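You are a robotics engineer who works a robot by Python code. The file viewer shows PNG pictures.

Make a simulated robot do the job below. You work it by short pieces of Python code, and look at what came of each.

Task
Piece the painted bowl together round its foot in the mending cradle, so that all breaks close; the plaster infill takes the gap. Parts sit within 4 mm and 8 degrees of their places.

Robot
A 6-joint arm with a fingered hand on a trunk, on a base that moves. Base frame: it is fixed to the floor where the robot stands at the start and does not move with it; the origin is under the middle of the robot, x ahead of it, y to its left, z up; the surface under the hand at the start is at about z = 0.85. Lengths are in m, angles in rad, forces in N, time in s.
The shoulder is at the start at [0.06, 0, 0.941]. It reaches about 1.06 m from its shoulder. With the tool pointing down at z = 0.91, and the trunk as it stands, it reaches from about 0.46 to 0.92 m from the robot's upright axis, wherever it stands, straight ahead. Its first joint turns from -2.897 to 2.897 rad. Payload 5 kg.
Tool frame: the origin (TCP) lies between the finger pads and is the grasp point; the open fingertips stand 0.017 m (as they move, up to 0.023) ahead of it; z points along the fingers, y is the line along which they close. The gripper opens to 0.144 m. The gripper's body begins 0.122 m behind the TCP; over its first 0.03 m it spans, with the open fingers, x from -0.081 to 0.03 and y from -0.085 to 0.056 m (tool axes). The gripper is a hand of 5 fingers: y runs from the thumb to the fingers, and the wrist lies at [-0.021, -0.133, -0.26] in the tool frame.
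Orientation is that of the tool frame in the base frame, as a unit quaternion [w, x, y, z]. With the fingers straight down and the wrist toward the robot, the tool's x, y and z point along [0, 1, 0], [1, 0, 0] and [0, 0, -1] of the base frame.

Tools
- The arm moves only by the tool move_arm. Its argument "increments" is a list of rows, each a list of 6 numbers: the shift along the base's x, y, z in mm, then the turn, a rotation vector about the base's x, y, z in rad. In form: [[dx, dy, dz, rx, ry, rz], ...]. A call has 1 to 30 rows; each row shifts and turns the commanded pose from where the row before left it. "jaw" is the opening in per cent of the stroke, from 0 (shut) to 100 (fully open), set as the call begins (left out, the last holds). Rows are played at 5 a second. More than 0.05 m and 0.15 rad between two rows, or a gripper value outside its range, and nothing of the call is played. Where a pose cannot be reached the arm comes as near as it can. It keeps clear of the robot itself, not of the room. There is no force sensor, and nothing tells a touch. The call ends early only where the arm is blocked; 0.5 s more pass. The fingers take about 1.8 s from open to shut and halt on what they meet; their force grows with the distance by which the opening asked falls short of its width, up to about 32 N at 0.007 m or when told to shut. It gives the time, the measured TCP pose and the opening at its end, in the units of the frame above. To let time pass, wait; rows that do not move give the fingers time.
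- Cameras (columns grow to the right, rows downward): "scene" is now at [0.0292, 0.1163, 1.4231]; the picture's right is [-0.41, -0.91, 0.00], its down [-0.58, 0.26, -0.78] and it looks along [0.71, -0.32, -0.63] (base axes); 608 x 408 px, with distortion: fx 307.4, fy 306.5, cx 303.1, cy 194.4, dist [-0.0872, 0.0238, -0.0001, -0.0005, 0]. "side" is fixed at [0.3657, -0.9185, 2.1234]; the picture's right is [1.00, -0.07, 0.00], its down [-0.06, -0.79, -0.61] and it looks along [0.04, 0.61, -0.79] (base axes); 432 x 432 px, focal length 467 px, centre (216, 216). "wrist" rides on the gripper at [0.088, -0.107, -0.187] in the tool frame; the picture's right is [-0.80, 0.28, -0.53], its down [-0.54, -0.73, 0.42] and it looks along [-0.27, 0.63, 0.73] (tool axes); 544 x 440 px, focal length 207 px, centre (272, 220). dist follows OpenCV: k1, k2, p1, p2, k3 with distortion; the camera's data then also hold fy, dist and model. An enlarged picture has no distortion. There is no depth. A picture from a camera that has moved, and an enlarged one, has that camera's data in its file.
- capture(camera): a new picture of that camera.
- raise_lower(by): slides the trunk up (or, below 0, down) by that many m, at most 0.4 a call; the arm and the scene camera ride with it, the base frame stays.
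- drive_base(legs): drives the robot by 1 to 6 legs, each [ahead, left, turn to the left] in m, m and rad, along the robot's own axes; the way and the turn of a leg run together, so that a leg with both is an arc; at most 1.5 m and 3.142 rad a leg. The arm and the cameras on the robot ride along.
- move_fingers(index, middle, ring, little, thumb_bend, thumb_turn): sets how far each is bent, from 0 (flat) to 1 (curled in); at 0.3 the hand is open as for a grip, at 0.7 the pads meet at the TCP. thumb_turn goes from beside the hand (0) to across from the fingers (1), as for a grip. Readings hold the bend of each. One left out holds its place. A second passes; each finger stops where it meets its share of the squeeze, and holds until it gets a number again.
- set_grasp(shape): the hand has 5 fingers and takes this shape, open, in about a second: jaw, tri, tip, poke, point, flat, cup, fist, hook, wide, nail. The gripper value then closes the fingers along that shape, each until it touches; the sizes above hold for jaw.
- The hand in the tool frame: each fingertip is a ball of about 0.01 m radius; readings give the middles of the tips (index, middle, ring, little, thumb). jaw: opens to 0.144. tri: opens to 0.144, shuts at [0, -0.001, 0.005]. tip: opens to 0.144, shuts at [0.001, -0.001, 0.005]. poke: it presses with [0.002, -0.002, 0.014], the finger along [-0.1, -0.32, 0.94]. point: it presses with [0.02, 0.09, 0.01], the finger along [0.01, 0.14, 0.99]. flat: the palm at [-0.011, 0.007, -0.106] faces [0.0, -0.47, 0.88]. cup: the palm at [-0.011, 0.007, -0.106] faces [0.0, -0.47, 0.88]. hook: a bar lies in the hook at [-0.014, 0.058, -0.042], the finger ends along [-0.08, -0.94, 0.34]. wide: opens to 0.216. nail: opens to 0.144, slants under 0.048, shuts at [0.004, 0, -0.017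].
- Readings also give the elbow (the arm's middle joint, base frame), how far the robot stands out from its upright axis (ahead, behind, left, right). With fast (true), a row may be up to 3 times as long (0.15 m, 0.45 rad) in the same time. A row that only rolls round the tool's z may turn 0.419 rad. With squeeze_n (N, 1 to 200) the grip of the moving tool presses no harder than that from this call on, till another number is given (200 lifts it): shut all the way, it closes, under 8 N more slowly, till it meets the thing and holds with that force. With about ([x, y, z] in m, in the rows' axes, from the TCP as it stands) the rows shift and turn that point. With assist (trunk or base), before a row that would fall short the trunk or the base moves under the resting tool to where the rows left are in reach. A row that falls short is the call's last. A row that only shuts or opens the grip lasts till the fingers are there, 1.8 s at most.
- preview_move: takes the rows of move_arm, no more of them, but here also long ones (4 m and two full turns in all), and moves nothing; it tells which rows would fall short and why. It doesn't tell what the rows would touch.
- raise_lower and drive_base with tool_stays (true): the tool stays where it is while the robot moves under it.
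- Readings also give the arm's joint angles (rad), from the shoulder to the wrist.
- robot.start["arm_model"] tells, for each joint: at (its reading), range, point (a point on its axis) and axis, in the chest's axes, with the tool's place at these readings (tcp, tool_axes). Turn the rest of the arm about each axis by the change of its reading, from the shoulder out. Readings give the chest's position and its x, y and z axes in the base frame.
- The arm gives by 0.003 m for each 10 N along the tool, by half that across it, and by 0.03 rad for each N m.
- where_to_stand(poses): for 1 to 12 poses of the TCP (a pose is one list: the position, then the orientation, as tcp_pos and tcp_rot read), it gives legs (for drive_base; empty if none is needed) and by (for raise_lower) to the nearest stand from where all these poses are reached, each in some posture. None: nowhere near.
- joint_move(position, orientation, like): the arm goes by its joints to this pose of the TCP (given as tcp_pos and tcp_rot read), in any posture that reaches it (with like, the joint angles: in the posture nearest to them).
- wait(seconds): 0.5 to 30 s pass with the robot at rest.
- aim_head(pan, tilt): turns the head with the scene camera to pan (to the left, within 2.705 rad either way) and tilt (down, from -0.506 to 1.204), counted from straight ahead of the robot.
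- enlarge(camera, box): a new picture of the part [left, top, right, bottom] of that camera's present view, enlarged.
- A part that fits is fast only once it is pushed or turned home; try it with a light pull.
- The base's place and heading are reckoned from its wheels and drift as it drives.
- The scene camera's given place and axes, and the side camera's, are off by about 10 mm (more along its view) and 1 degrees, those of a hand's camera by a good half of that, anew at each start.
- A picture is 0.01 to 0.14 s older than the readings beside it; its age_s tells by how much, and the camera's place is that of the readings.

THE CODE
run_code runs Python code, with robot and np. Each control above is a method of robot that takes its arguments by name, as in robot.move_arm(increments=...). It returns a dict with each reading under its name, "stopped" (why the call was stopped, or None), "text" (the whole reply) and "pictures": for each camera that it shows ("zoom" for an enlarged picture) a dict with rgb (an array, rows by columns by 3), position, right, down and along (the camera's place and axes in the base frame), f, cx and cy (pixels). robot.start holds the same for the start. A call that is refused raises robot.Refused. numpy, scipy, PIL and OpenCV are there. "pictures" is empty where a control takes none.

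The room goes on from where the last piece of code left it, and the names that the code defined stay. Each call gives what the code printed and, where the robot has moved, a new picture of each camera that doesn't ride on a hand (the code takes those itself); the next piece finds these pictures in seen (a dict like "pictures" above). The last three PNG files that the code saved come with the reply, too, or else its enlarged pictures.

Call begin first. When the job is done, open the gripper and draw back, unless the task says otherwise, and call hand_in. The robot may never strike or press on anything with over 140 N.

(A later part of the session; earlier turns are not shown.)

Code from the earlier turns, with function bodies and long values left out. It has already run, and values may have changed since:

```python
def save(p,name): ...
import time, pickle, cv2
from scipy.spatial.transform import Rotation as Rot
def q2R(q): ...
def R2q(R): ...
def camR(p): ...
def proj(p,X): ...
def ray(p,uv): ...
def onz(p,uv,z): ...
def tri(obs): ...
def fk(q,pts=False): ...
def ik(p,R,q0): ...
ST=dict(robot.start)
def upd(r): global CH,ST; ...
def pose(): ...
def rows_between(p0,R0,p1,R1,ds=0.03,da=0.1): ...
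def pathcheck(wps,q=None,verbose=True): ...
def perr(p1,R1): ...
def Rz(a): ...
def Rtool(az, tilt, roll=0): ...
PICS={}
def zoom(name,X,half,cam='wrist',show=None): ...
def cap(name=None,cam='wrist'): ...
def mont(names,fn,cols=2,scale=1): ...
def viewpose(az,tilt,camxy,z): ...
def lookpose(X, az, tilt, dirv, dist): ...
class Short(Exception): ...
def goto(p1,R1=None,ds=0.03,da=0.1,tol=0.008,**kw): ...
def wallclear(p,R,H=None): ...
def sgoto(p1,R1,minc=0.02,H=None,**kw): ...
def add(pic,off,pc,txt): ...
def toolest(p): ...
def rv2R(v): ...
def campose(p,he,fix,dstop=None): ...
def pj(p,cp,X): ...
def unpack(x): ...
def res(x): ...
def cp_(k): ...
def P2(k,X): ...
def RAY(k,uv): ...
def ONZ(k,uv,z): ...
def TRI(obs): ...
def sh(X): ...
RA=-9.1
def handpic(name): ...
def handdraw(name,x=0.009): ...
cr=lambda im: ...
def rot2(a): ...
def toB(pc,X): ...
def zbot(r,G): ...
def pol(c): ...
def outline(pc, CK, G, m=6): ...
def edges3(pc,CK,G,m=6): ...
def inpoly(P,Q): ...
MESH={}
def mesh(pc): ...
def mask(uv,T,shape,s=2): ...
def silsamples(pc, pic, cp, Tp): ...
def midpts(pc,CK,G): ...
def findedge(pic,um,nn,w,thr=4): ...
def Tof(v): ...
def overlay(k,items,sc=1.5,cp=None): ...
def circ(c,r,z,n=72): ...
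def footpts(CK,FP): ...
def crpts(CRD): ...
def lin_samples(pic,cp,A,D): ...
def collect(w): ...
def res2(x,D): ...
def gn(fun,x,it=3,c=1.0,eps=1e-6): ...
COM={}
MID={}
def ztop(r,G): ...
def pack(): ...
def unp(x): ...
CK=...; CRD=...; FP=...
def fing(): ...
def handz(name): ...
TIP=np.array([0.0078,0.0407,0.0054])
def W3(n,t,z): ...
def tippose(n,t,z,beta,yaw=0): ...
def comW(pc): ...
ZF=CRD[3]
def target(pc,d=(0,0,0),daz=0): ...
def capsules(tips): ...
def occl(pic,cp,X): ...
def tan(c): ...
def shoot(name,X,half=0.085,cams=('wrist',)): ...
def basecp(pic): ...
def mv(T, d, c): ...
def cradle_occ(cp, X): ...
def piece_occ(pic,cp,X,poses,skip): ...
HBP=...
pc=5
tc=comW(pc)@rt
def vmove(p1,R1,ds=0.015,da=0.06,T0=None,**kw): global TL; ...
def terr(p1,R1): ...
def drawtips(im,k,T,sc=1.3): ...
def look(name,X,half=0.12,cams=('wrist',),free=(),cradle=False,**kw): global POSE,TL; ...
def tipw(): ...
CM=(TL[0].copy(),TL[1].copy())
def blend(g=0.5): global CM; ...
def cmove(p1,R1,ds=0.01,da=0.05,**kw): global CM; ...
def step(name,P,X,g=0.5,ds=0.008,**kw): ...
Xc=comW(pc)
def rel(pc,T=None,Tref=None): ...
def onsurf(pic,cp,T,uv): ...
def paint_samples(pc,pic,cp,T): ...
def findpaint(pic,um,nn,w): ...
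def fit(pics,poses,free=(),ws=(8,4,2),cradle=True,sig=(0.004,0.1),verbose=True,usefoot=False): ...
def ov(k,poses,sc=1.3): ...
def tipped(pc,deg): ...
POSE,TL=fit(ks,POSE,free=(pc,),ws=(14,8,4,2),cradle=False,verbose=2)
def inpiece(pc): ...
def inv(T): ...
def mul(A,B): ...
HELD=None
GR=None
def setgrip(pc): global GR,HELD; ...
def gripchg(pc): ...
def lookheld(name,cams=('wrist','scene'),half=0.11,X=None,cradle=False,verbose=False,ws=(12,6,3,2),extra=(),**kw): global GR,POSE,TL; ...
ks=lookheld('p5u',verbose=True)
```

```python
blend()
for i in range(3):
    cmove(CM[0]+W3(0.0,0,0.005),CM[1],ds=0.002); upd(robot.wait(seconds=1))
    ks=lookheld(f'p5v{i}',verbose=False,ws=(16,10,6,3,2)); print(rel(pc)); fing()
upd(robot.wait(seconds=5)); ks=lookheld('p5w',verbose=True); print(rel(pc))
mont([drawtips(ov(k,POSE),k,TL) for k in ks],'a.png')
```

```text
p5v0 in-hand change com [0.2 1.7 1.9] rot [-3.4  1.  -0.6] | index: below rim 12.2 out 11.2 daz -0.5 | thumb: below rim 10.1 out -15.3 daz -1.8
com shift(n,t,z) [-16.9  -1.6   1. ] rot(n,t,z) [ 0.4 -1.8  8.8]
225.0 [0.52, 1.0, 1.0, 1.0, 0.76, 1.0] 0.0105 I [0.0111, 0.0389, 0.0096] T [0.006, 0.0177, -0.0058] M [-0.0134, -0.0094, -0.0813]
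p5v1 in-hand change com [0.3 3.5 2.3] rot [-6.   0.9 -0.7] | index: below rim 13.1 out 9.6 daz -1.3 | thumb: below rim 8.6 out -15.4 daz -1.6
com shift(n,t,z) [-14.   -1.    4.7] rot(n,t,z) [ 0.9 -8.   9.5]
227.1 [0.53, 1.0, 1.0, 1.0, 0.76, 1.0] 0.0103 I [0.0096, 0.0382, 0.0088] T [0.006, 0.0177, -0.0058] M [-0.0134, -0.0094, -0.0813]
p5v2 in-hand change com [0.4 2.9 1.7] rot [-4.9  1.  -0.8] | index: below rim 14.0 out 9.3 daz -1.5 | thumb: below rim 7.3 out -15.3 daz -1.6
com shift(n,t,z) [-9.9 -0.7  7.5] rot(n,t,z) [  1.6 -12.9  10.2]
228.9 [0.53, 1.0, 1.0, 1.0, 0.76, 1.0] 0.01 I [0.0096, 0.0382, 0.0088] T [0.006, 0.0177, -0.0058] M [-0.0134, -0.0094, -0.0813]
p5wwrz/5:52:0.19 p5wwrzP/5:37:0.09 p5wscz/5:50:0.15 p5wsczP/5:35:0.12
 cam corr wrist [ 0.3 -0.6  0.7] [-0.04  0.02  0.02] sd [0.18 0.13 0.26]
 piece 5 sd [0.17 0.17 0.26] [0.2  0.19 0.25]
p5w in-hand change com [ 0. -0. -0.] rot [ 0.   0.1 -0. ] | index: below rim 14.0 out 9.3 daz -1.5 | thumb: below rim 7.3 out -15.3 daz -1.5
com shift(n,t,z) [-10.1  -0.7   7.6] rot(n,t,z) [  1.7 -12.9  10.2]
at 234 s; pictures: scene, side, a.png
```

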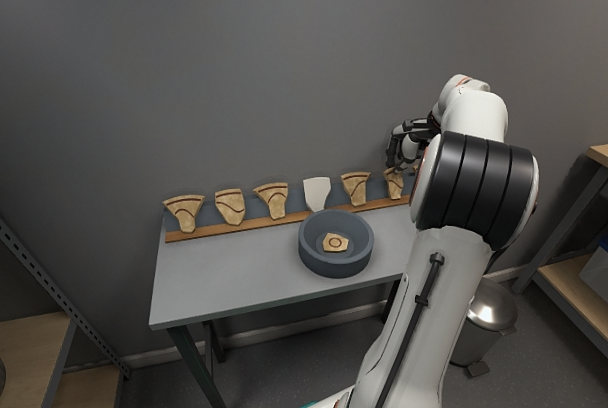

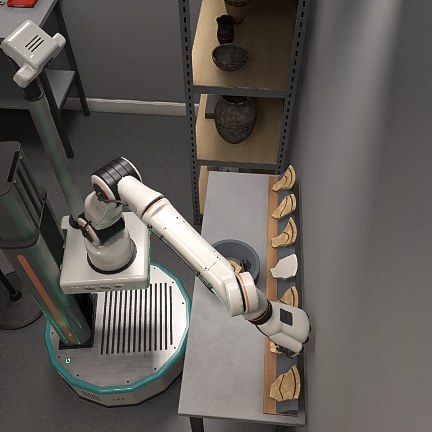

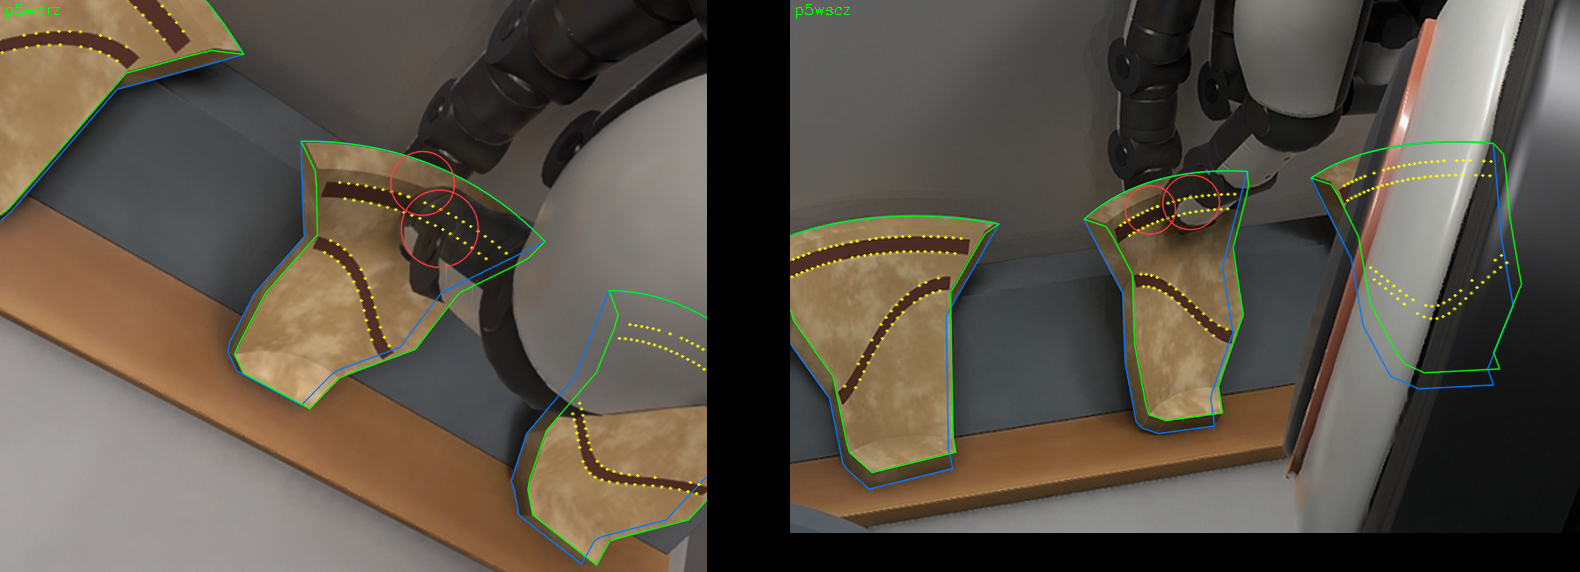

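```python
def lowest(pc):
    V=MESH[pc][0]@POSE[pc][1].T+POSE[pc][0]; return round(V[:,2].min(),4)
print(lowest(pc))
for i in range(2):
    cmove(CM[0]+W3(-0.001,0,0.003),CM[1],ds=0.002); upd(robot.wait(seconds=1))
    ks=lookheld(f'p5x{i}',verbose=False,ws=(16,10,6,3,2)); print(rel(pc),lowest(pc)); fing()
k2=shoot('p5y',tipw(),0.045,('wrist','scene','side'))
mont([drawtips(ov(k,POSE),k,TL) for k in ks[:1]]+[cv2.resize(PICS[k]['rgb'],None,fx=1.3,fy=1.3) for k in k2],'a.png')
```

```text
0.8582
p5x0 in-hand change com [-0.1  0.2  0.2] rot [-0.  -0.1  0.1] | index: below rim 13.8 out 9.1 daz -1.4 | thumb: below rim 7.1 out -15.5 daz -1.5
com shift(n,t,z) [-11.3  -0.2  10.7] rot(n,t,z) [  1.6 -13.   10.2] 0.8613
235.6 [0.53, 1.0, 1.0, 1.0, 0.76, 1.0] 0.0099 I [0.0096, 0.0382, 0.0088] T [0.006, 0.0177, -0.0058] M [-0.0134, -0.0094, -0.0813]
p5x1 in-hand change com [ 0.  -0.1 -0.1] rot [-0.  0.  0.] | index: below rim 13.9 out 9.2 daz -1.4 | thumb: below rim 7.2 out -15.3 daz -1.6
com shift(n,t,z) [-11.3  -0.6  12.9] rot(n,t,z) [  1.6 -13.   10.2] 0.8634
237.2 [0.53, 1.0, 1.0, 1.0, 0.76, 1.0] 0.0099 I [0.0096, 0.0382, 0.0088] T [0.006, 0.0177, -0.0058] M [-0.0134, -0.0094, -0.0813]
at 237 s; pictures: scene, side, a.png
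```

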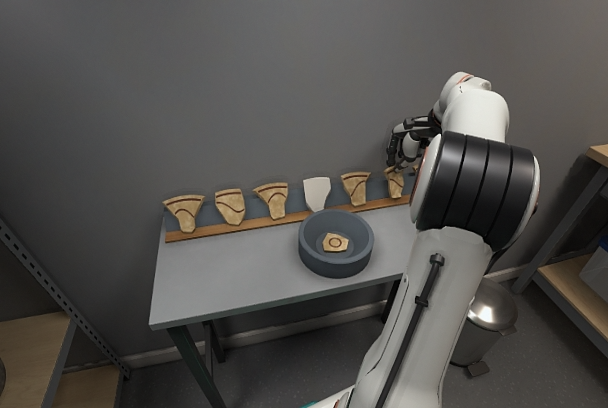

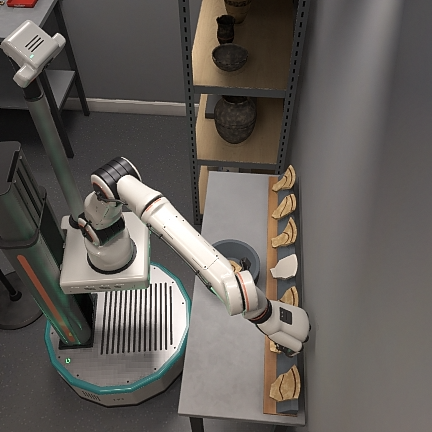

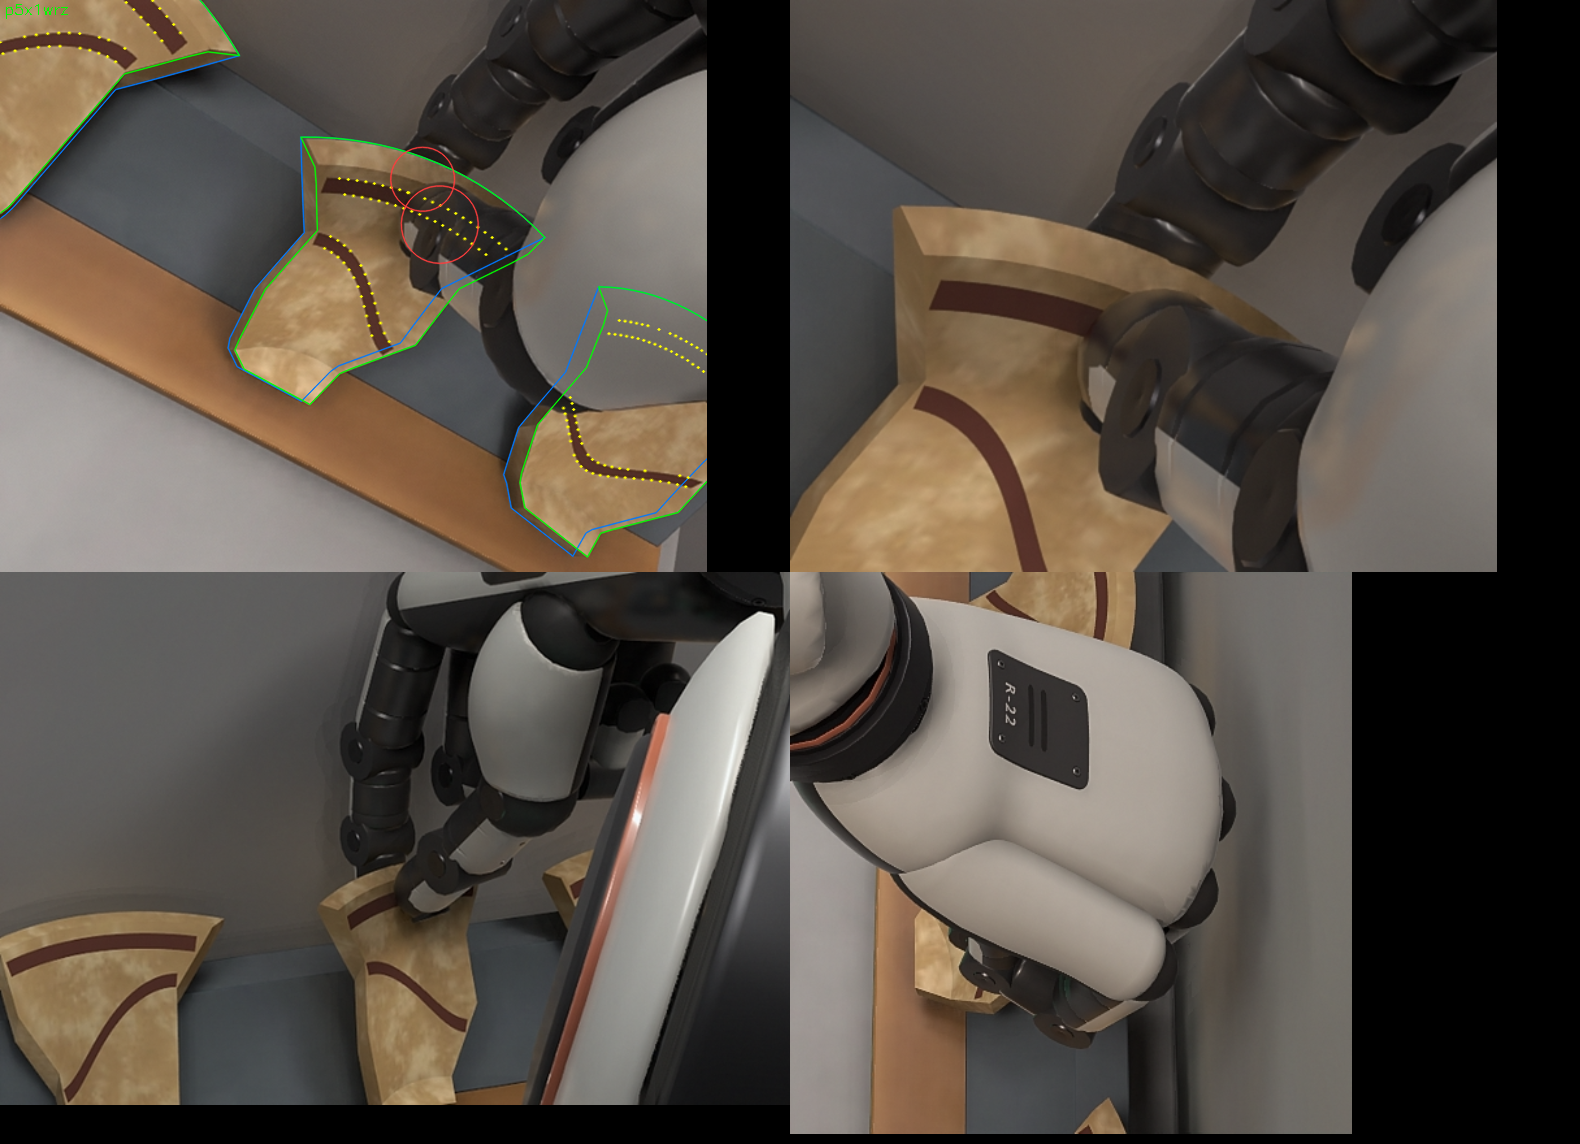

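```python
def toolfor(Tp): return mul(Tp,inv(GR))
def azv(az): return np.array([np.cos(np.radians(az)),np.sin(np.radians(az)),0])
def err2(pc,T=None):
    T=T or POSE[pc]; c=COM[pc]; d=T[1]@c+T[0]-(target(pc)[0]+c); r_=azv(MID[pc]); t_=azv(MID[pc]+90); rv=np.degrees(Rot.from_matrix(T[1]).as_rotvec())
    V=MESH[pc][0]; mx=np.linalg.norm(V@T[1].T+T[0]-V-target(pc)[0],axis=1).max()
    return f'pc{pc} d(rad,ccw,z) {(np.array([d@r_,d@t_,d[2]])*1000).round(1)} rot(rad,ccw,z) {np.array([rv@r_,rv@t_,rv[2]]).round(1)} max {mx*1000:.1f}'
def checkpath(wps,H=HBP):
    p,R=CM; q=np.array(ST['joint angles']); worst=0;mj=0;wc=9;low=9;q2=9
    for p1,R1 in wps:
        for row in rows_between(p,R,p1,R1,0.02,0.1):
            p=p+np.array(row[:3])/1000;R=rv2R(row[3:])@R; qn,e=ik(p,R,q); worst=max(worst,e); mj=max(mj,np.abs(qn-q).max()); q=qn; wc=min(wc,wallclear(p,R,H)); q2=min(q2,q[1])
    print('path: ik err',round(worst,4),'max joint step',round(mj,2),'wall',round(wc,3),'min q2',round(q2,2),'end q',q)
    if worst>1e-3 or mj>0.5 or q2<-0.48: raise Short()
    return wc
def carrypath(pc,azend,h=0.075):
    # from the present pose: up and back, then turn about the vertical while moving to above the cradle
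    w=[(CM[0]+W3(-0.012,0,0.02),CM[1]),(CM[0]+W3(-0.05,0,0.085),CM[1])]
    Tend=toolfor(target(pc,(0,0,h))); d=azend-RA; n=max(2,int(np.ceil(abs(d)/45)))
    Rlev=Rz(-d)@Tend[1]; rv=Rot.from_matrix(Rlev@CM[1].T).as_rotvec(); c0=w[-1][0]+CM[1]@TIP; c1=Tend[0]+Tend[1]@TIP
    for i in range(1,n+1):
        u=i/n; R=Rz(d*u)@rv2R(rv*u)@CM[1]; w.append((c0+(c1-c0)*u-R@TIP,R))
    return w
blend()
wps=carrypath(pc,MID[pc]); checkpath(wps)
cmove(*wps[0],ds=0.005); cmove(*wps[1],ds=0.01); ks=lookheld('p5z')
for w in wps[2:]: cmove(*w,ds=0.015,da=0.06)
upd(robot.wait(seconds=0.5))
ks=lookheld('q5a',cams=('wrist','scene','side'),half=0.12,cradle=True,verbose=True); print(err2(pc)); fing()
mont([drawtips(ov(k,POSE),k,TL) for k in ks],'a.png')
```

```text
path: ik err 0.0 max joint step 0.08 wall 0.015 min q2 -0.07 end q [ 0.3563 -0.0743  0.      1.7232 -0.1987  1.7698 -2.2146]
p5z in-hand change com [-0.   0.1  0.1] rot [-0.   0.2 -0.3] | index: below rim 13.9 out 9.1 daz -1.4 | thumb: below rim 7.2 out -15.4 daz -1.4
q5awrz/5:60:0.19 q5awrzP/5:34:0.15 q5awrz/cr:61:0.07 q5ascz/5:52:0.34 q5asczP/5:8:0.08 q5ascz/cr:50:0.29 q5asiz/5:62:0.10 q5asizP/5:43:0.06 q5asiz/cr:38:0.16
 cam corr wrist [ 0.2 -0.5 -0.4] [ 0.    0.04 -0.04] sd [0.16 0.13 0.28]
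 piece 5 sd [0.13 0.09 0.16] [0.11 0.16 0.16]
q5a in-hand change com [ 0.1  0.1 -0.4] rot [-0.7  0.2 -0.2] | index: below rim 14.5 out 9.5 daz -1.5 | thumb: below rim 7.5 out -14.9 daz -1.4
pc5 d(rad,ccw,z) [ 0.9  1.4 77.8] rot(rad,ccw,z) [ 0.5 -0.9  0.3] max 78.6
248.9 [0.53, 1.0, 1.0, 1.0, 0.76, 1.0] 0.0099 I [0.0096, 0.0382, 0.0088] T [0.006, 0.0177, -0.0058] M [-0.0134, -0.0094, -0.0813]
at 249 s; pictures: scene, side, a.png
```

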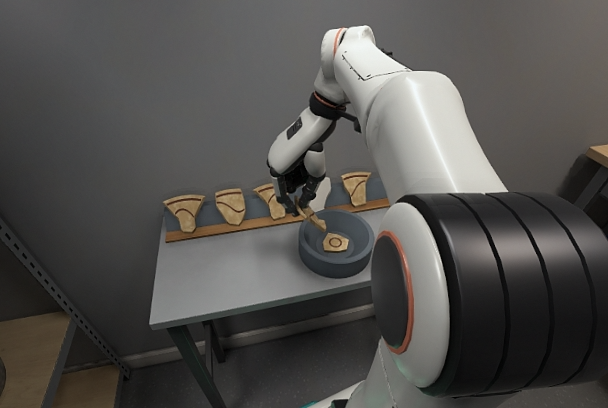

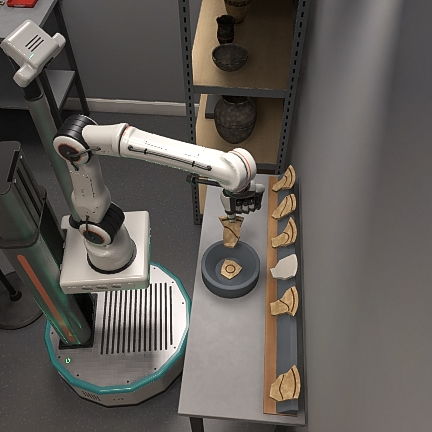

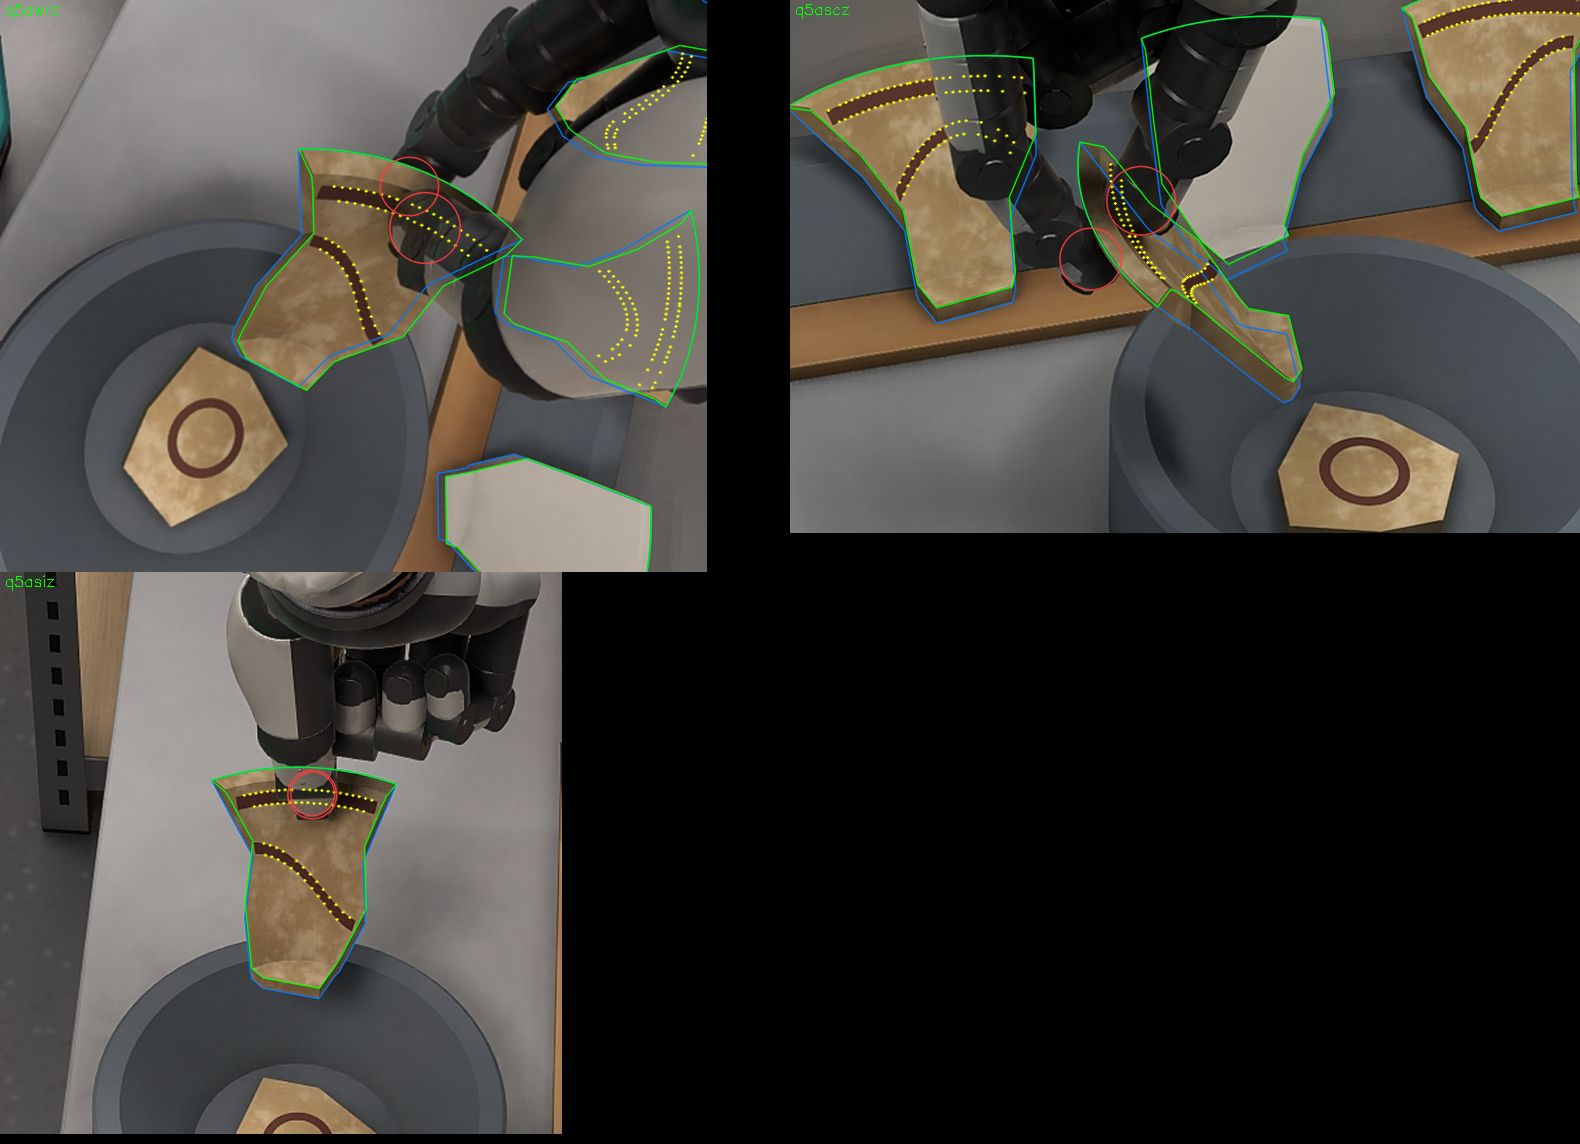

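```python
def slot(pc,h,dr=0,dt=0,dyaw=0):
    T=target(pc,azv(MID[pc])*dr+azv(MID[pc]+90)*dt+np.array([0,0,h]))
    return mv(T,np.r_[0,0,0,0,0,np.radians(dyaw)],T[0]+COM[pc]) if dyaw else T
def place(name,h,dr=0,dt=0,dyaw=0,ds=0.004,cams=('wrist','scene','side'),g=0.5,extra=(),**kw):
    pc=HELD; cmove(*toolfor(slot(pc,h,dr,dt,dyaw)),ds=ds); upd(robot.wait(seconds=0.5))
    X=target(pc)[0]+COM[pc]*[0.6,0.6,1]+[0,0,h]
    ks=lookheld(name,cams=cams,X=X,half=0.115,cradle=True,extra=extra,**kw); print('   want',np.array([dr,dt,h])*1000,err2(pc)); blend(g); return ks
blend(1.0)
ks=place('q5b',0.025,0.002,ds=0.01)
ks=place('q5c',0.011,0.002)
ks=place('q5d',0.004,0.0015,ds=0.002,usefoot=True,verbose=True)
mont([drawtips(ov(k,POSE),k,TL) for k in ks],'a.png')
```

```text
q5b in-hand change com [-0.1  0.3  0.5] rot [ 0.2 -0.2  0.3] | index: below rim 14.1 out 9.0 daz -1.4 | thumb: below rim 7.1 out -15.5 daz -1.4
   want [ 2.  0. 25.] pc5 d(rad,ccw,z) [ 2.7  0.4 23.8] rot(rad,ccw,z) [-0.3  0.2 -0.1] max 24.1
q5c in-hand change com [-0. -0.  0.] rot [-0. -0.  0.] | index: below rim 14.0 out 9.0 daz -1.4 | thumb: below rim 7.1 out -15.4 daz -1.4
   want [ 2.  0. 11.] pc5 d(rad,ccw,z) [2.9 0.7 9.2] rot(rad,ccw,z) [ 0.2 -0.  -0.1] max 9.8
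q5dwrz/5:48:0.18 q5dwrzP/5:37:0.08 q5dwrz/cr:56:0.07 q5dwrz/foot:23:0.06 q5dscz/5:57:0.42 q5dsczP/5:15:0.14 q5dscz/cr:61:0.08 q5dscz/foot:24:0.09 q5dsiz/5:56:0.22 q5dsizP/5:43:0.09 q5dsiz/cr:76:0.11 q5dsiz/foot:18:0.07
 cam corr wrist [ 0.4 -0.8 -0.2] [-0.01 -0.01 -0.06] sd [0.12 0.1  0.26]
 piece 5 sd [0.09 0.07 0.14] [0.1  0.15 0.15]
q5d in-hand change com [-0.1  0.   0.1] rot [ 0.1 -0.1  0.1] | index: below rim 13.9 out 8.9 daz -1.3 | thumb: below rim 7.1 out -15.6 daz -1.4
   want [1.5 0.  4. ] pc5 d(rad,ccw,z) [ 1.8 -0.2  2.9] rot(rad,ccw,z) [ 0.1  0.1 -0.1] max 3.5
at 255 s; pictures: scene, side, a.png
```

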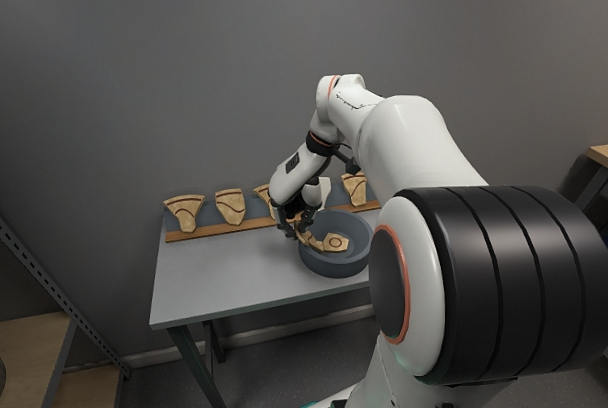

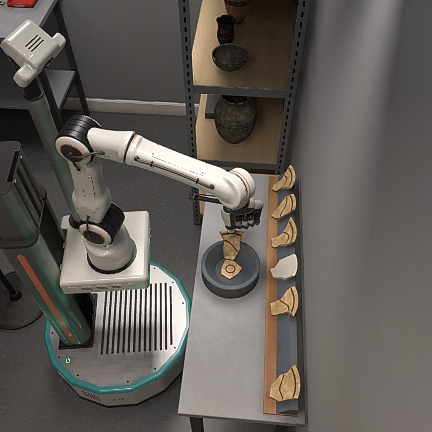

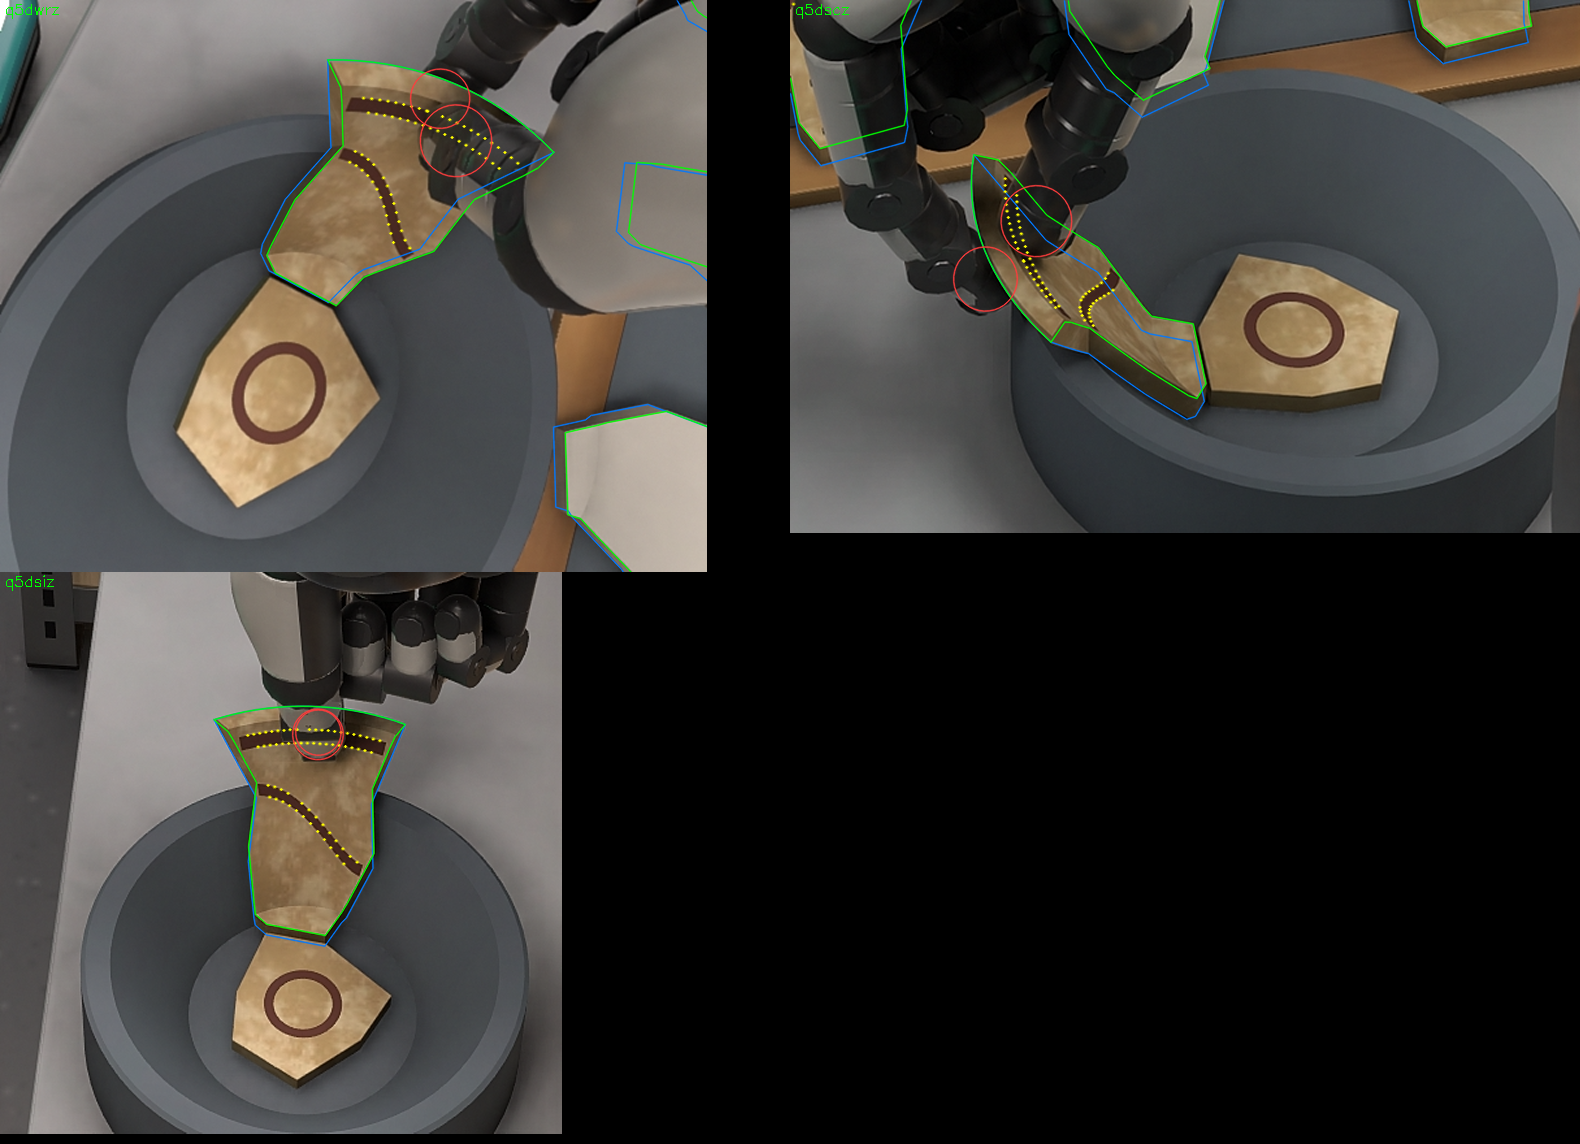

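```python
ks=place('q5e',0.0008,0.0005,ds=0.0015)
upd(robot.move_arm(increments=[[0]*6],squeeze_n=5)); upd(robot.wait(seconds=1.5)); fing()
ks=lookheld('q5f',cams=('wrist','scene','side'),X=target(pc)[0]+COM[pc]*[0.6,0.6,1],half=0.115,cradle=True); print(err2(pc))
upd(robot.move_fingers(index=0.45,thumb_bend=0.72)); upd(robot.wait(seconds=1.5)); fing()
ks=look('q5g',target(pc)[0]+COM[pc]*[0.6,0.6,1],half=0.115,cams=('wrist','scene','side'),free=(pc,),cradle=True,ws=(12,6,3,2),usefoot=True); print(err2(pc),inpiece(pc))
mont([drawtips(ov(k,POSE),k,TL) for k in ks],'a.png')
```

```text
q5e in-hand change com [ 0.1 -0.1 -0.1] rot [-0.  -0.2  0.4] | index: below rim 14.0 out 9.1 daz -1.3 | thumb: below rim 7.2 out -15.4 daz -1.6
   want [0.5 0.  0.8] pc5 d(rad,ccw,z) [-0.2 -0.4  0.4] rot(rad,ccw,z) [-0.7  0.3 -0. ] max 1.2
258.4 [0.54, 1.0, 1.0, 1.0, 0.8, 1.0] 0.0111 I [0.0102, 0.0361, 0.0078] T [0.0061, 0.0162, -0.0082] M [-0.0138, -0.0104, -0.0812]
q5f in-hand change com [-0.3 -1.5 -0.7] rot [-0.1  0.4 -0.9] | index: below rim 13.9 out 8.6 daz -0.9 | thumb: below rim 5.5 out -15.8 daz -1.1
pc5 d(rad,ccw,z) [-1.3 -0.4  1.5] rot(rad,ccw,z) [0.  0.1 0.7] max 2.4
261.2 [0.45, 1.0, 1.0, 1.0, 0.73, 1.0] 0.044 I [0.0084, 0.0539, 0.0081] T [0.0012, -0.0052, 0.0024] M [-0.0138, -0.0104, -0.0812]
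q5gwrz/5:43:0.20 q5gwrzP/5:52:0.13 q5gwrz/cr:57:0.06 q5gwrz/foot:9:1.29 q5gscz/5:46:0.40 q5gsczP/5:42:0.08 q5gscz/cr:61:0.10 q5gscz/foot:8:1.47 q5gsiz/5:52:0.18 q5gsizP/5:32:0.12 q5gsiz/cr:74:0.13 q5gsiz/foot:16:0.54
 cam corr wrist [-0.6  0.3  0.2] [0.01 0.   0.02] sd [0.12 0.1  0.26]
 piece 5 sd [0.09 0.08 0.15] [0.1  0.16 0.15]
pc5 d(rad,ccw,z) [-0.8 -1.  -0.4] rot(rad,ccw,z) [-0.4  1.  -1.1] max 1.9 index: below rim 6.7 out 22.8 daz -2.4 | thumb: below rim 21.8 out -35.1 daz -2.1
at 261 s; pictures: scene, side, a.png
```

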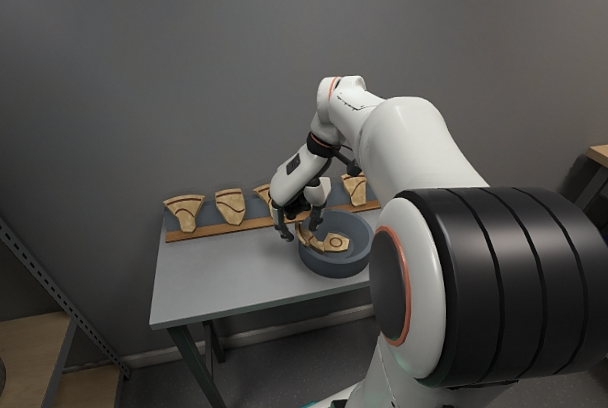

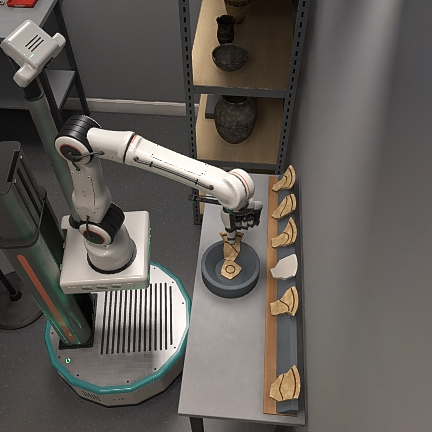

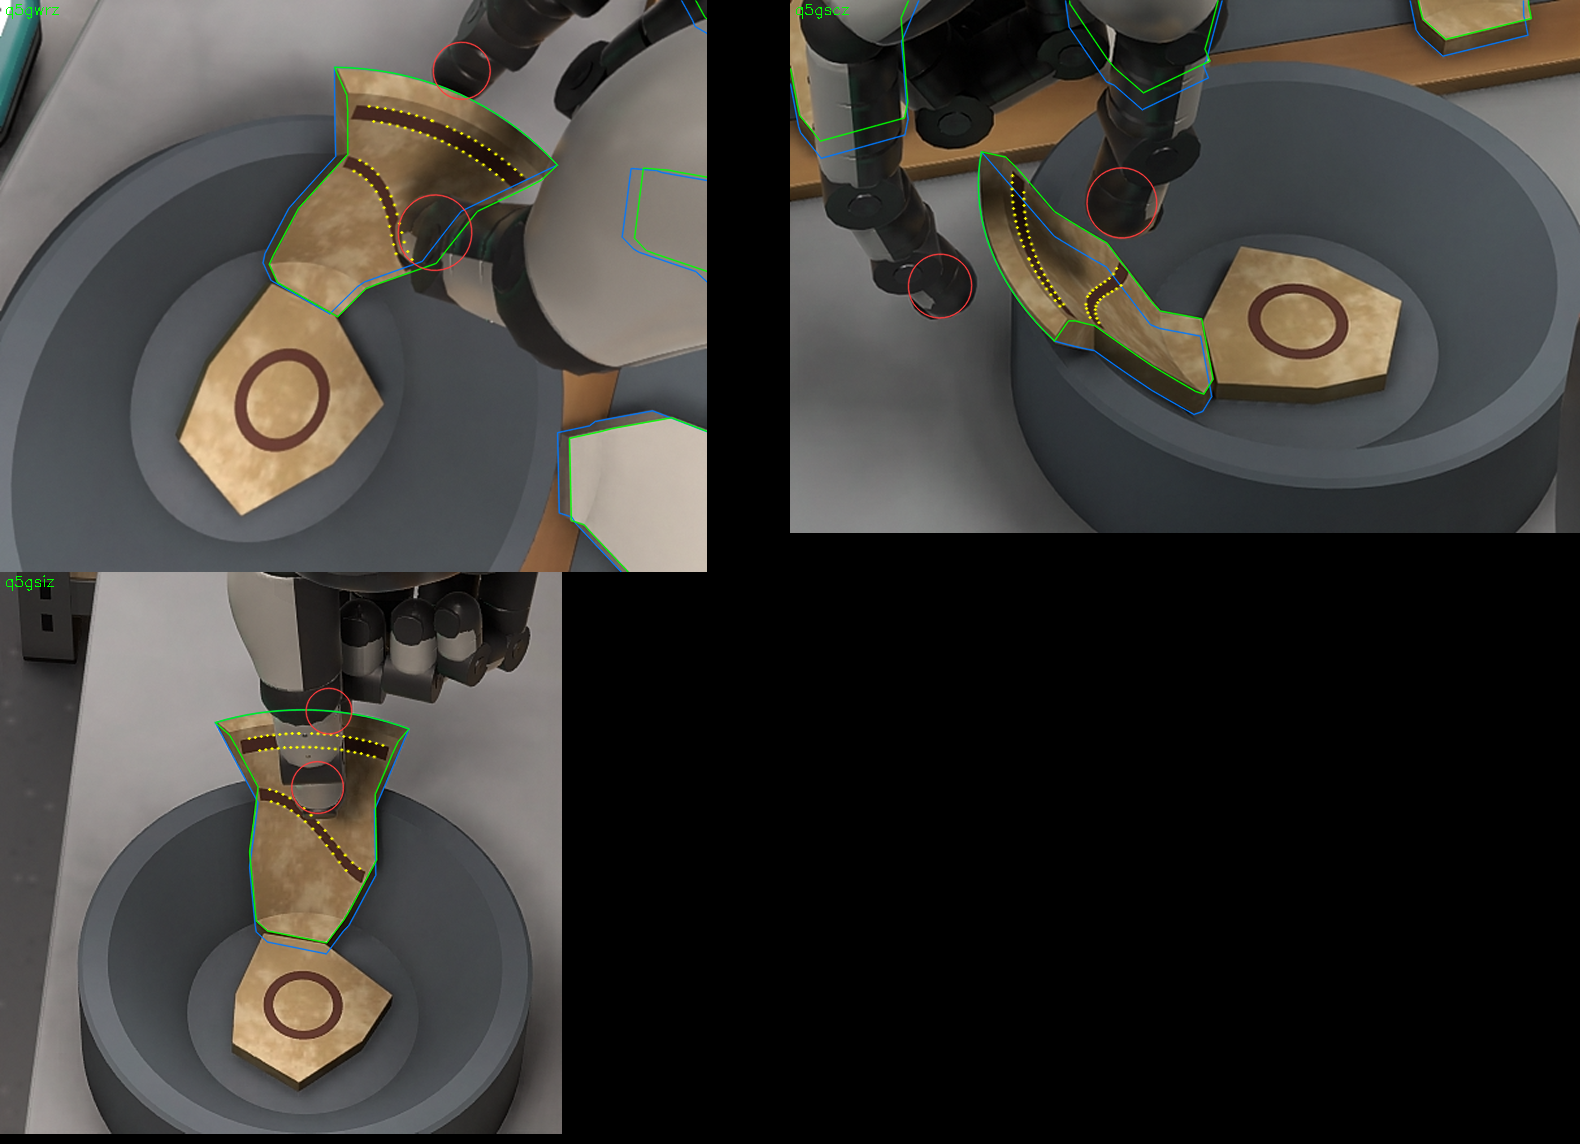

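```python
HELD=None; blend()
cmove(CM[0]+[0,0,0.05],CM[1],ds=0.008)
# ring radii on the foot
pic=PICS['T4_f']; cp=cp_('T4_f'); RING=[]
for r0 in (0.0112,0.0143):
    A_=circ(FP,r0,FP[2],36); um,nn=lin_samples(pic,cp,A_,np.c_[-(A_[:,1]-FP[1]),A_[:,0]-FP[0],np.zeros(36)]); e,ok,_,_=findedge(pic,um,nn,7)
    Q=np.array([ONZ('T4_f',u,FP[2]) for u in e]); RING.append(np.linalg.norm(Q[:,:2]-Q[:,:2].mean(0),axis=1).mean()); print(RING[-1],Q.mean(0))
FL,FLD=footpts(CK,np.array([0,0,0,0.]))
RL=np.vstack([circ((0,0),r_,0,24) for r_ in RING]); RLD=np.c_[-RL[:,1],RL[:,0],np.zeros(48)]; RLD[24:]*=1; 
def footW(F,A): return A@Rz(np.degrees(F[2])).T+[F[0],F[1],FP[2]]
FOOT=np.array([FP[0],FP[1],0.])
def fitfoot(ks,ws=(8,4,2),verbose=True):
    global FOOT
    for w in ws:
        D=[]
        for k in ks:
            pic=PICS[k]; cp=pic.get('cp') or basecp(pic)
            for nm,A_,Dd in (('e',FL,FLD),('r',RL,RLD)):
                X=footW(FOOT,A_); um,nn=lin_samples(pic,cp,X,Dd@Rz(np.degrees(FOOT[2])).T)
                if nm=='e':
                    e,ok,ci,co=findedge(pic,um,nn,min(w,4)); out=np.cross(Dd,[0,0,-1.]); 
                    ok&=(tan(ci)>0.09)^(tan(co)>0.09); ok&=((cp[0]-X)*out).sum(1)<0.0   # only edges whose side face is hidden
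                else:
                    uc=pj(pic,cp,footW(FOOT,np.zeros((1,3))))[0]; nn=nn*np.sign(((um-uc)*nn).sum(1))[:,None]; nn[:24]*=-1; e,ok=findpaint(pic,um,nn,w)
                ok&=~occl(pic,cp,X)&~cradle_occ(cp,X)&~piece_occ(pic,cp,X,POSE,None)
                if ok.sum(): D.append((k,cp,A_[ok],e[ok],nn[ok],nm))
        if not D: print('foot not seen'); return
        F0_=FOOT.copy()
        f=lambda x:(np.concatenate([((pj(PICS[k],cp,footW(F0_+x,A_))-e)*nn).sum(1) for k,cp,A_,e,nn,nm in D]),x/[0.005,0.005,0.02])
        x,A=gn(f,np.zeros(3),it=2,c=max(0.7,w/3)); FOOT=F0_+x
    d=(FOOT[:2]-CRD[:2])*1000
    if verbose: print(f'foot d {d.round(2)} |{np.linalg.norm(d):.1f}| toward az {np.degrees(np.arctan2(d[1],d[0])):.0f} yaw {np.degrees(FOOT[2]):.1f}  n={[(d_[5],len(d_[3])) for d_ in D]} res {np.median(np.abs(f(x)[0])):.2f}')
CC=np.array([CRD[0],CRD[1],0.895])
ks=look('q5h',CC,half=0.14,cams=('wrist','scene','side'),free=(pc,),cradle=True,ws=(6,3,2)); print(err2(pc)); fitfoot(ks); blend()
k2=shoot('q5i',target(5)[0]+COM[5]*[0.45,0.45,0.2],0.05)
mont([ov(ks[0],POSE),cv2.resize(PICS[k2[0]]['rgb'],None,fx=1.3,fy=1.3)],'a.png')
```

```text
0.012028804563659536 [ 0.4545 -0.1613  0.8742]
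0.015949028826011458 [ 0.4545 -0.1613  0.8742]
q5hwrz/5:56:0.17 q5hwrzP/5:62:0.14 q5hwrz/cr:78:0.07 q5hscz/5:53:0.29 q5hsczP/5:44:0.12 q5hscz/cr:71:0.05 q5hsiz/5:60:0.24 q5hsizP/5:50:0.10 q5hsiz/cr:81:0.08
 cam corr wrist [ 0.  -0.3 -0.6] [ 0.02 -0.05 -0.01] sd [0.16 0.14 0.26]
 piece 5 sd [0.1  0.08 0.16] [0.11 0.16 0.15]
pc5 d(rad,ccw,z) [-0.8 -1.  -0.5] rot(rad,ccw,z) [-0.5  1.  -1.1] max 1.9
foot d [-0.14 -1.44] |1.4| toward az -96 yaw 1.0  n=[('e', 24), ('r', 44), ('e', 17), ('r', 46), ('e', 17), ('r', 44)] res 0.12
at 263 s; pictures: scene, side, a.png
```

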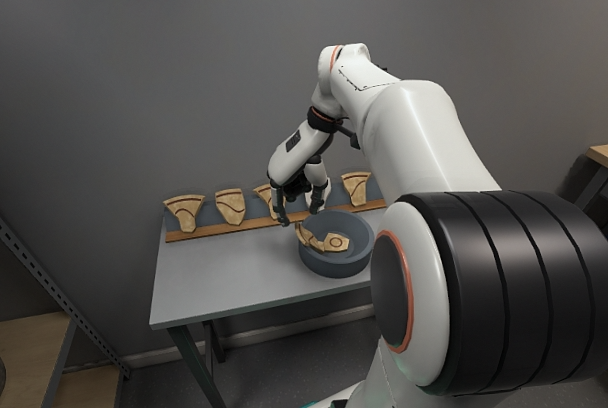

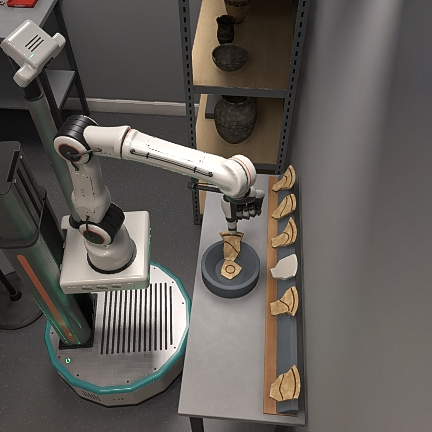

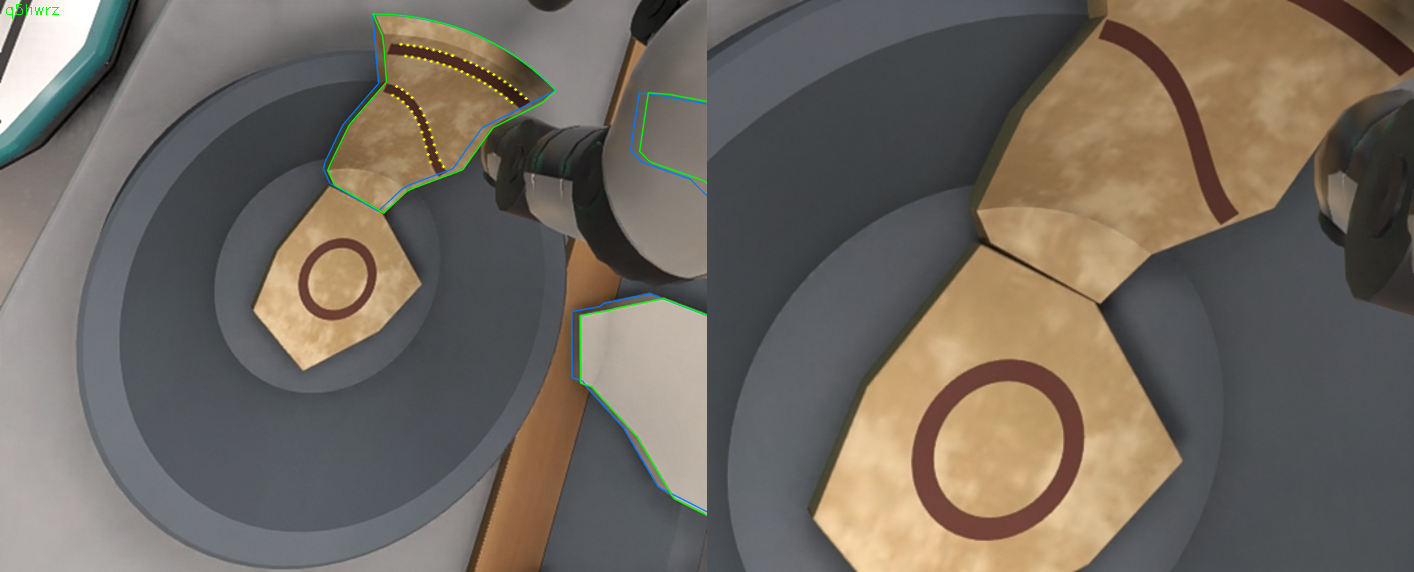

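```python
upd(robot.move_arm(increments=[[0]*6],squeeze_n=12))
upd(robot.move_fingers(index=0.5,thumb_bend=0.8)); upd(robot.wait(seconds=1.5)); fing()
TI=np.array([0.008,0.046,0.0055])
def fpose(X,az,tilt): R=Rtool(az,tilt); return np.array(X)-R@TI,R
def fturn(X,az0,az1,tilt):
    n=int(np.ceil(abs(az1-az0)/45)); c0=CM[0]+CM[1]@TI
    return [fpose(c0+(np.array(X)-c0)*i/n,az0+(az1-az0)*i/n,tilt) for i in range(1,n+1)]
Fw=footW(FOOT,np.c_[pol(CK[:,0]),np.zeros(7)])
e34=(Fw[3]-Fw[4])/np.linalg.norm(Fw[3]-Fw[4]); n34=np.array([e34[1],-e34[0],0]); n34*=np.sign(n34@(Fw[4]-np.r_[CRD[:2],Fw[4,2]]))
cpt=Fw[4]+e34*0.005; hz=0.0128
Xt=cpt+n34*np.sqrt(0.0096**2-(hz-0.008)**2); Xt[2]=ZF+hz
print(Xt,np.linalg.norm(Xt[:2]-CRD[:2]),np.degrees(np.arctan2(*(Xt[:2]-CRD[:2])[::-1])))
pd=azv(86)
cmove(CM[0]+[0,0,0.03],CM[1])
wps=fturn(Xt-pd*0.003+[0,0,0.105],75,-80,0); checkpath(wps)
for w in wps: cmove(*w,ds=0.02,da=0.1)
ks=look('f0',CC,half=0.14,cams=('wrist','side'),cradle=True,verbose=False); blend(1.0)
cmove(*fpose(Xt-pd*0.002+[0,0,0.02],-80,0)); ks=look('f1',CC,half=0.14,cams=('wrist','scene','side'),cradle=True); blend(); print((TL[0]+TL[1]@TI-Xt)*1000); fitfoot(ks)
mont([drawtips(ov(k,POSE),k,TL) for k in ks],'a.png')
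```

```text
266.1 [0.45, 1.0, 1.0, 1.0, 0.79, 1.0] 0.0267 I [0.0087, 0.0534, 0.0074] T [0.0059, 0.0154, -0.0064] M [-0.0138, -0.0104, -0.0812]
[ 0.458  -0.2023  0.8791] 0.041144573537617836 -85.14611680725554
path: ik err 0.0 max joint step 0.2 wall 0.147 min q2 -0.57 end q [ 0.1043 -0.312   0.      2.0753 -1.0859  1.4842  1.0346]
Traceback (most recent call last):
  File "code53", line 16, in <module>
    wps=fturn(Xt-pd*0.003+[0,0,0.105],75,-80,0); checkpath(wps)
                                                 ~~~~~~~~~^^^^^
  File "code49", line 14, in checkpath
    if worst>1e-3 or mj>0.5 or q2<-0.48: raise Short()
                                         ^^^^^^^^^^^^^
Short
at 267 s; pictures: scene, side
```

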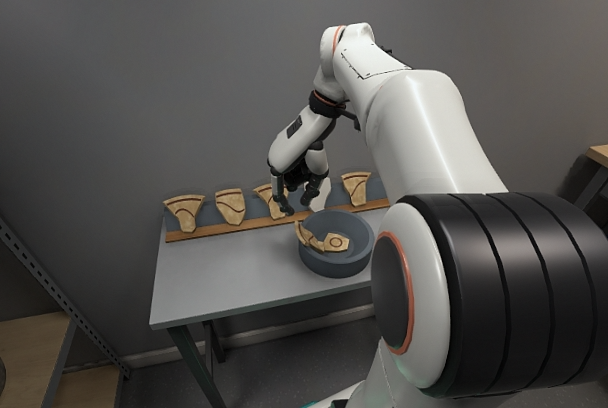

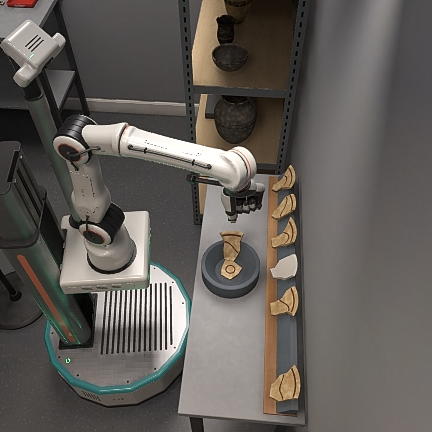

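```python
upd(robot.move_fingers(index=0.5)); upd(robot.wait(seconds=1.5)); fing()
wps=fturn(Xt-pd*0.003+[0,0,0.115],75,-80,15); wps.append(fpose(Xt-pd*0.003+[0,0,0.09],-80,0)); checkpath(wps)
for w in wps: cmove(*w,ds=0.02,da=0.1)
ks=look('f0',CC,half=0.14,cams=('wrist','side'),cradle=True,verbose=False); blend(1.0); fing()
TI=np.array(ST['fingertips'][0])
cmove(*fpose(Xt-pd*0.002+[0,0,0.02],-80,0)); ks=look('f1',CC,half=0.14,cams=('wrist','scene','side'),cradle=True); blend(); print((TL[0]+TL[1]@TI-Xt)*1000); fitfoot(ks)
mont([drawtips(ov(k,POSE),k,TL) for k in ks],'a.png')
```

```text
269.4 [0.45, 1.0, 1.0, 1.0, 0.79, 1.0] 0.0267 I [0.0087, 0.0534, 0.0074] T [0.0059, 0.0154, -0.0064] M [-0.0138, -0.0104, -0.0812]
path: ik err 0.0 max joint step 0.13 wall 0.137 min q2 -0.35 end q [ 0.1043 -0.3069  0.      2.1079 -1.0797  1.4464  1.0734]
277.9 [0.45, 1.0, 1.0, 1.0, 0.79, 1.0] 0.0266 I [0.0087, 0.0534, 0.0074] T [0.0059, 0.0154, -0.0064] M [-0.0138, -0.0104, -0.0812]
f1wrz/cr:50:0.13 f1scz/cr:22:0.15 f1siz/cr:58:0.07
 cam corr wrist [ 0.2 -0.6 -0.7] [ 0.11 -0.02 -0.08] sd [0.08 0.08 0.2 ]
[-1.616  -0.7139 19.0848]
foot d [-0.11 -1.47] |1.5| toward az -94 yaw 1.0  n=[('e', 19), ('r', 47), ('e', 4), ('r', 28), ('e', 8), ('r', 14)] res 0.10
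at 280 s; pictures: scene, side, a.png
```

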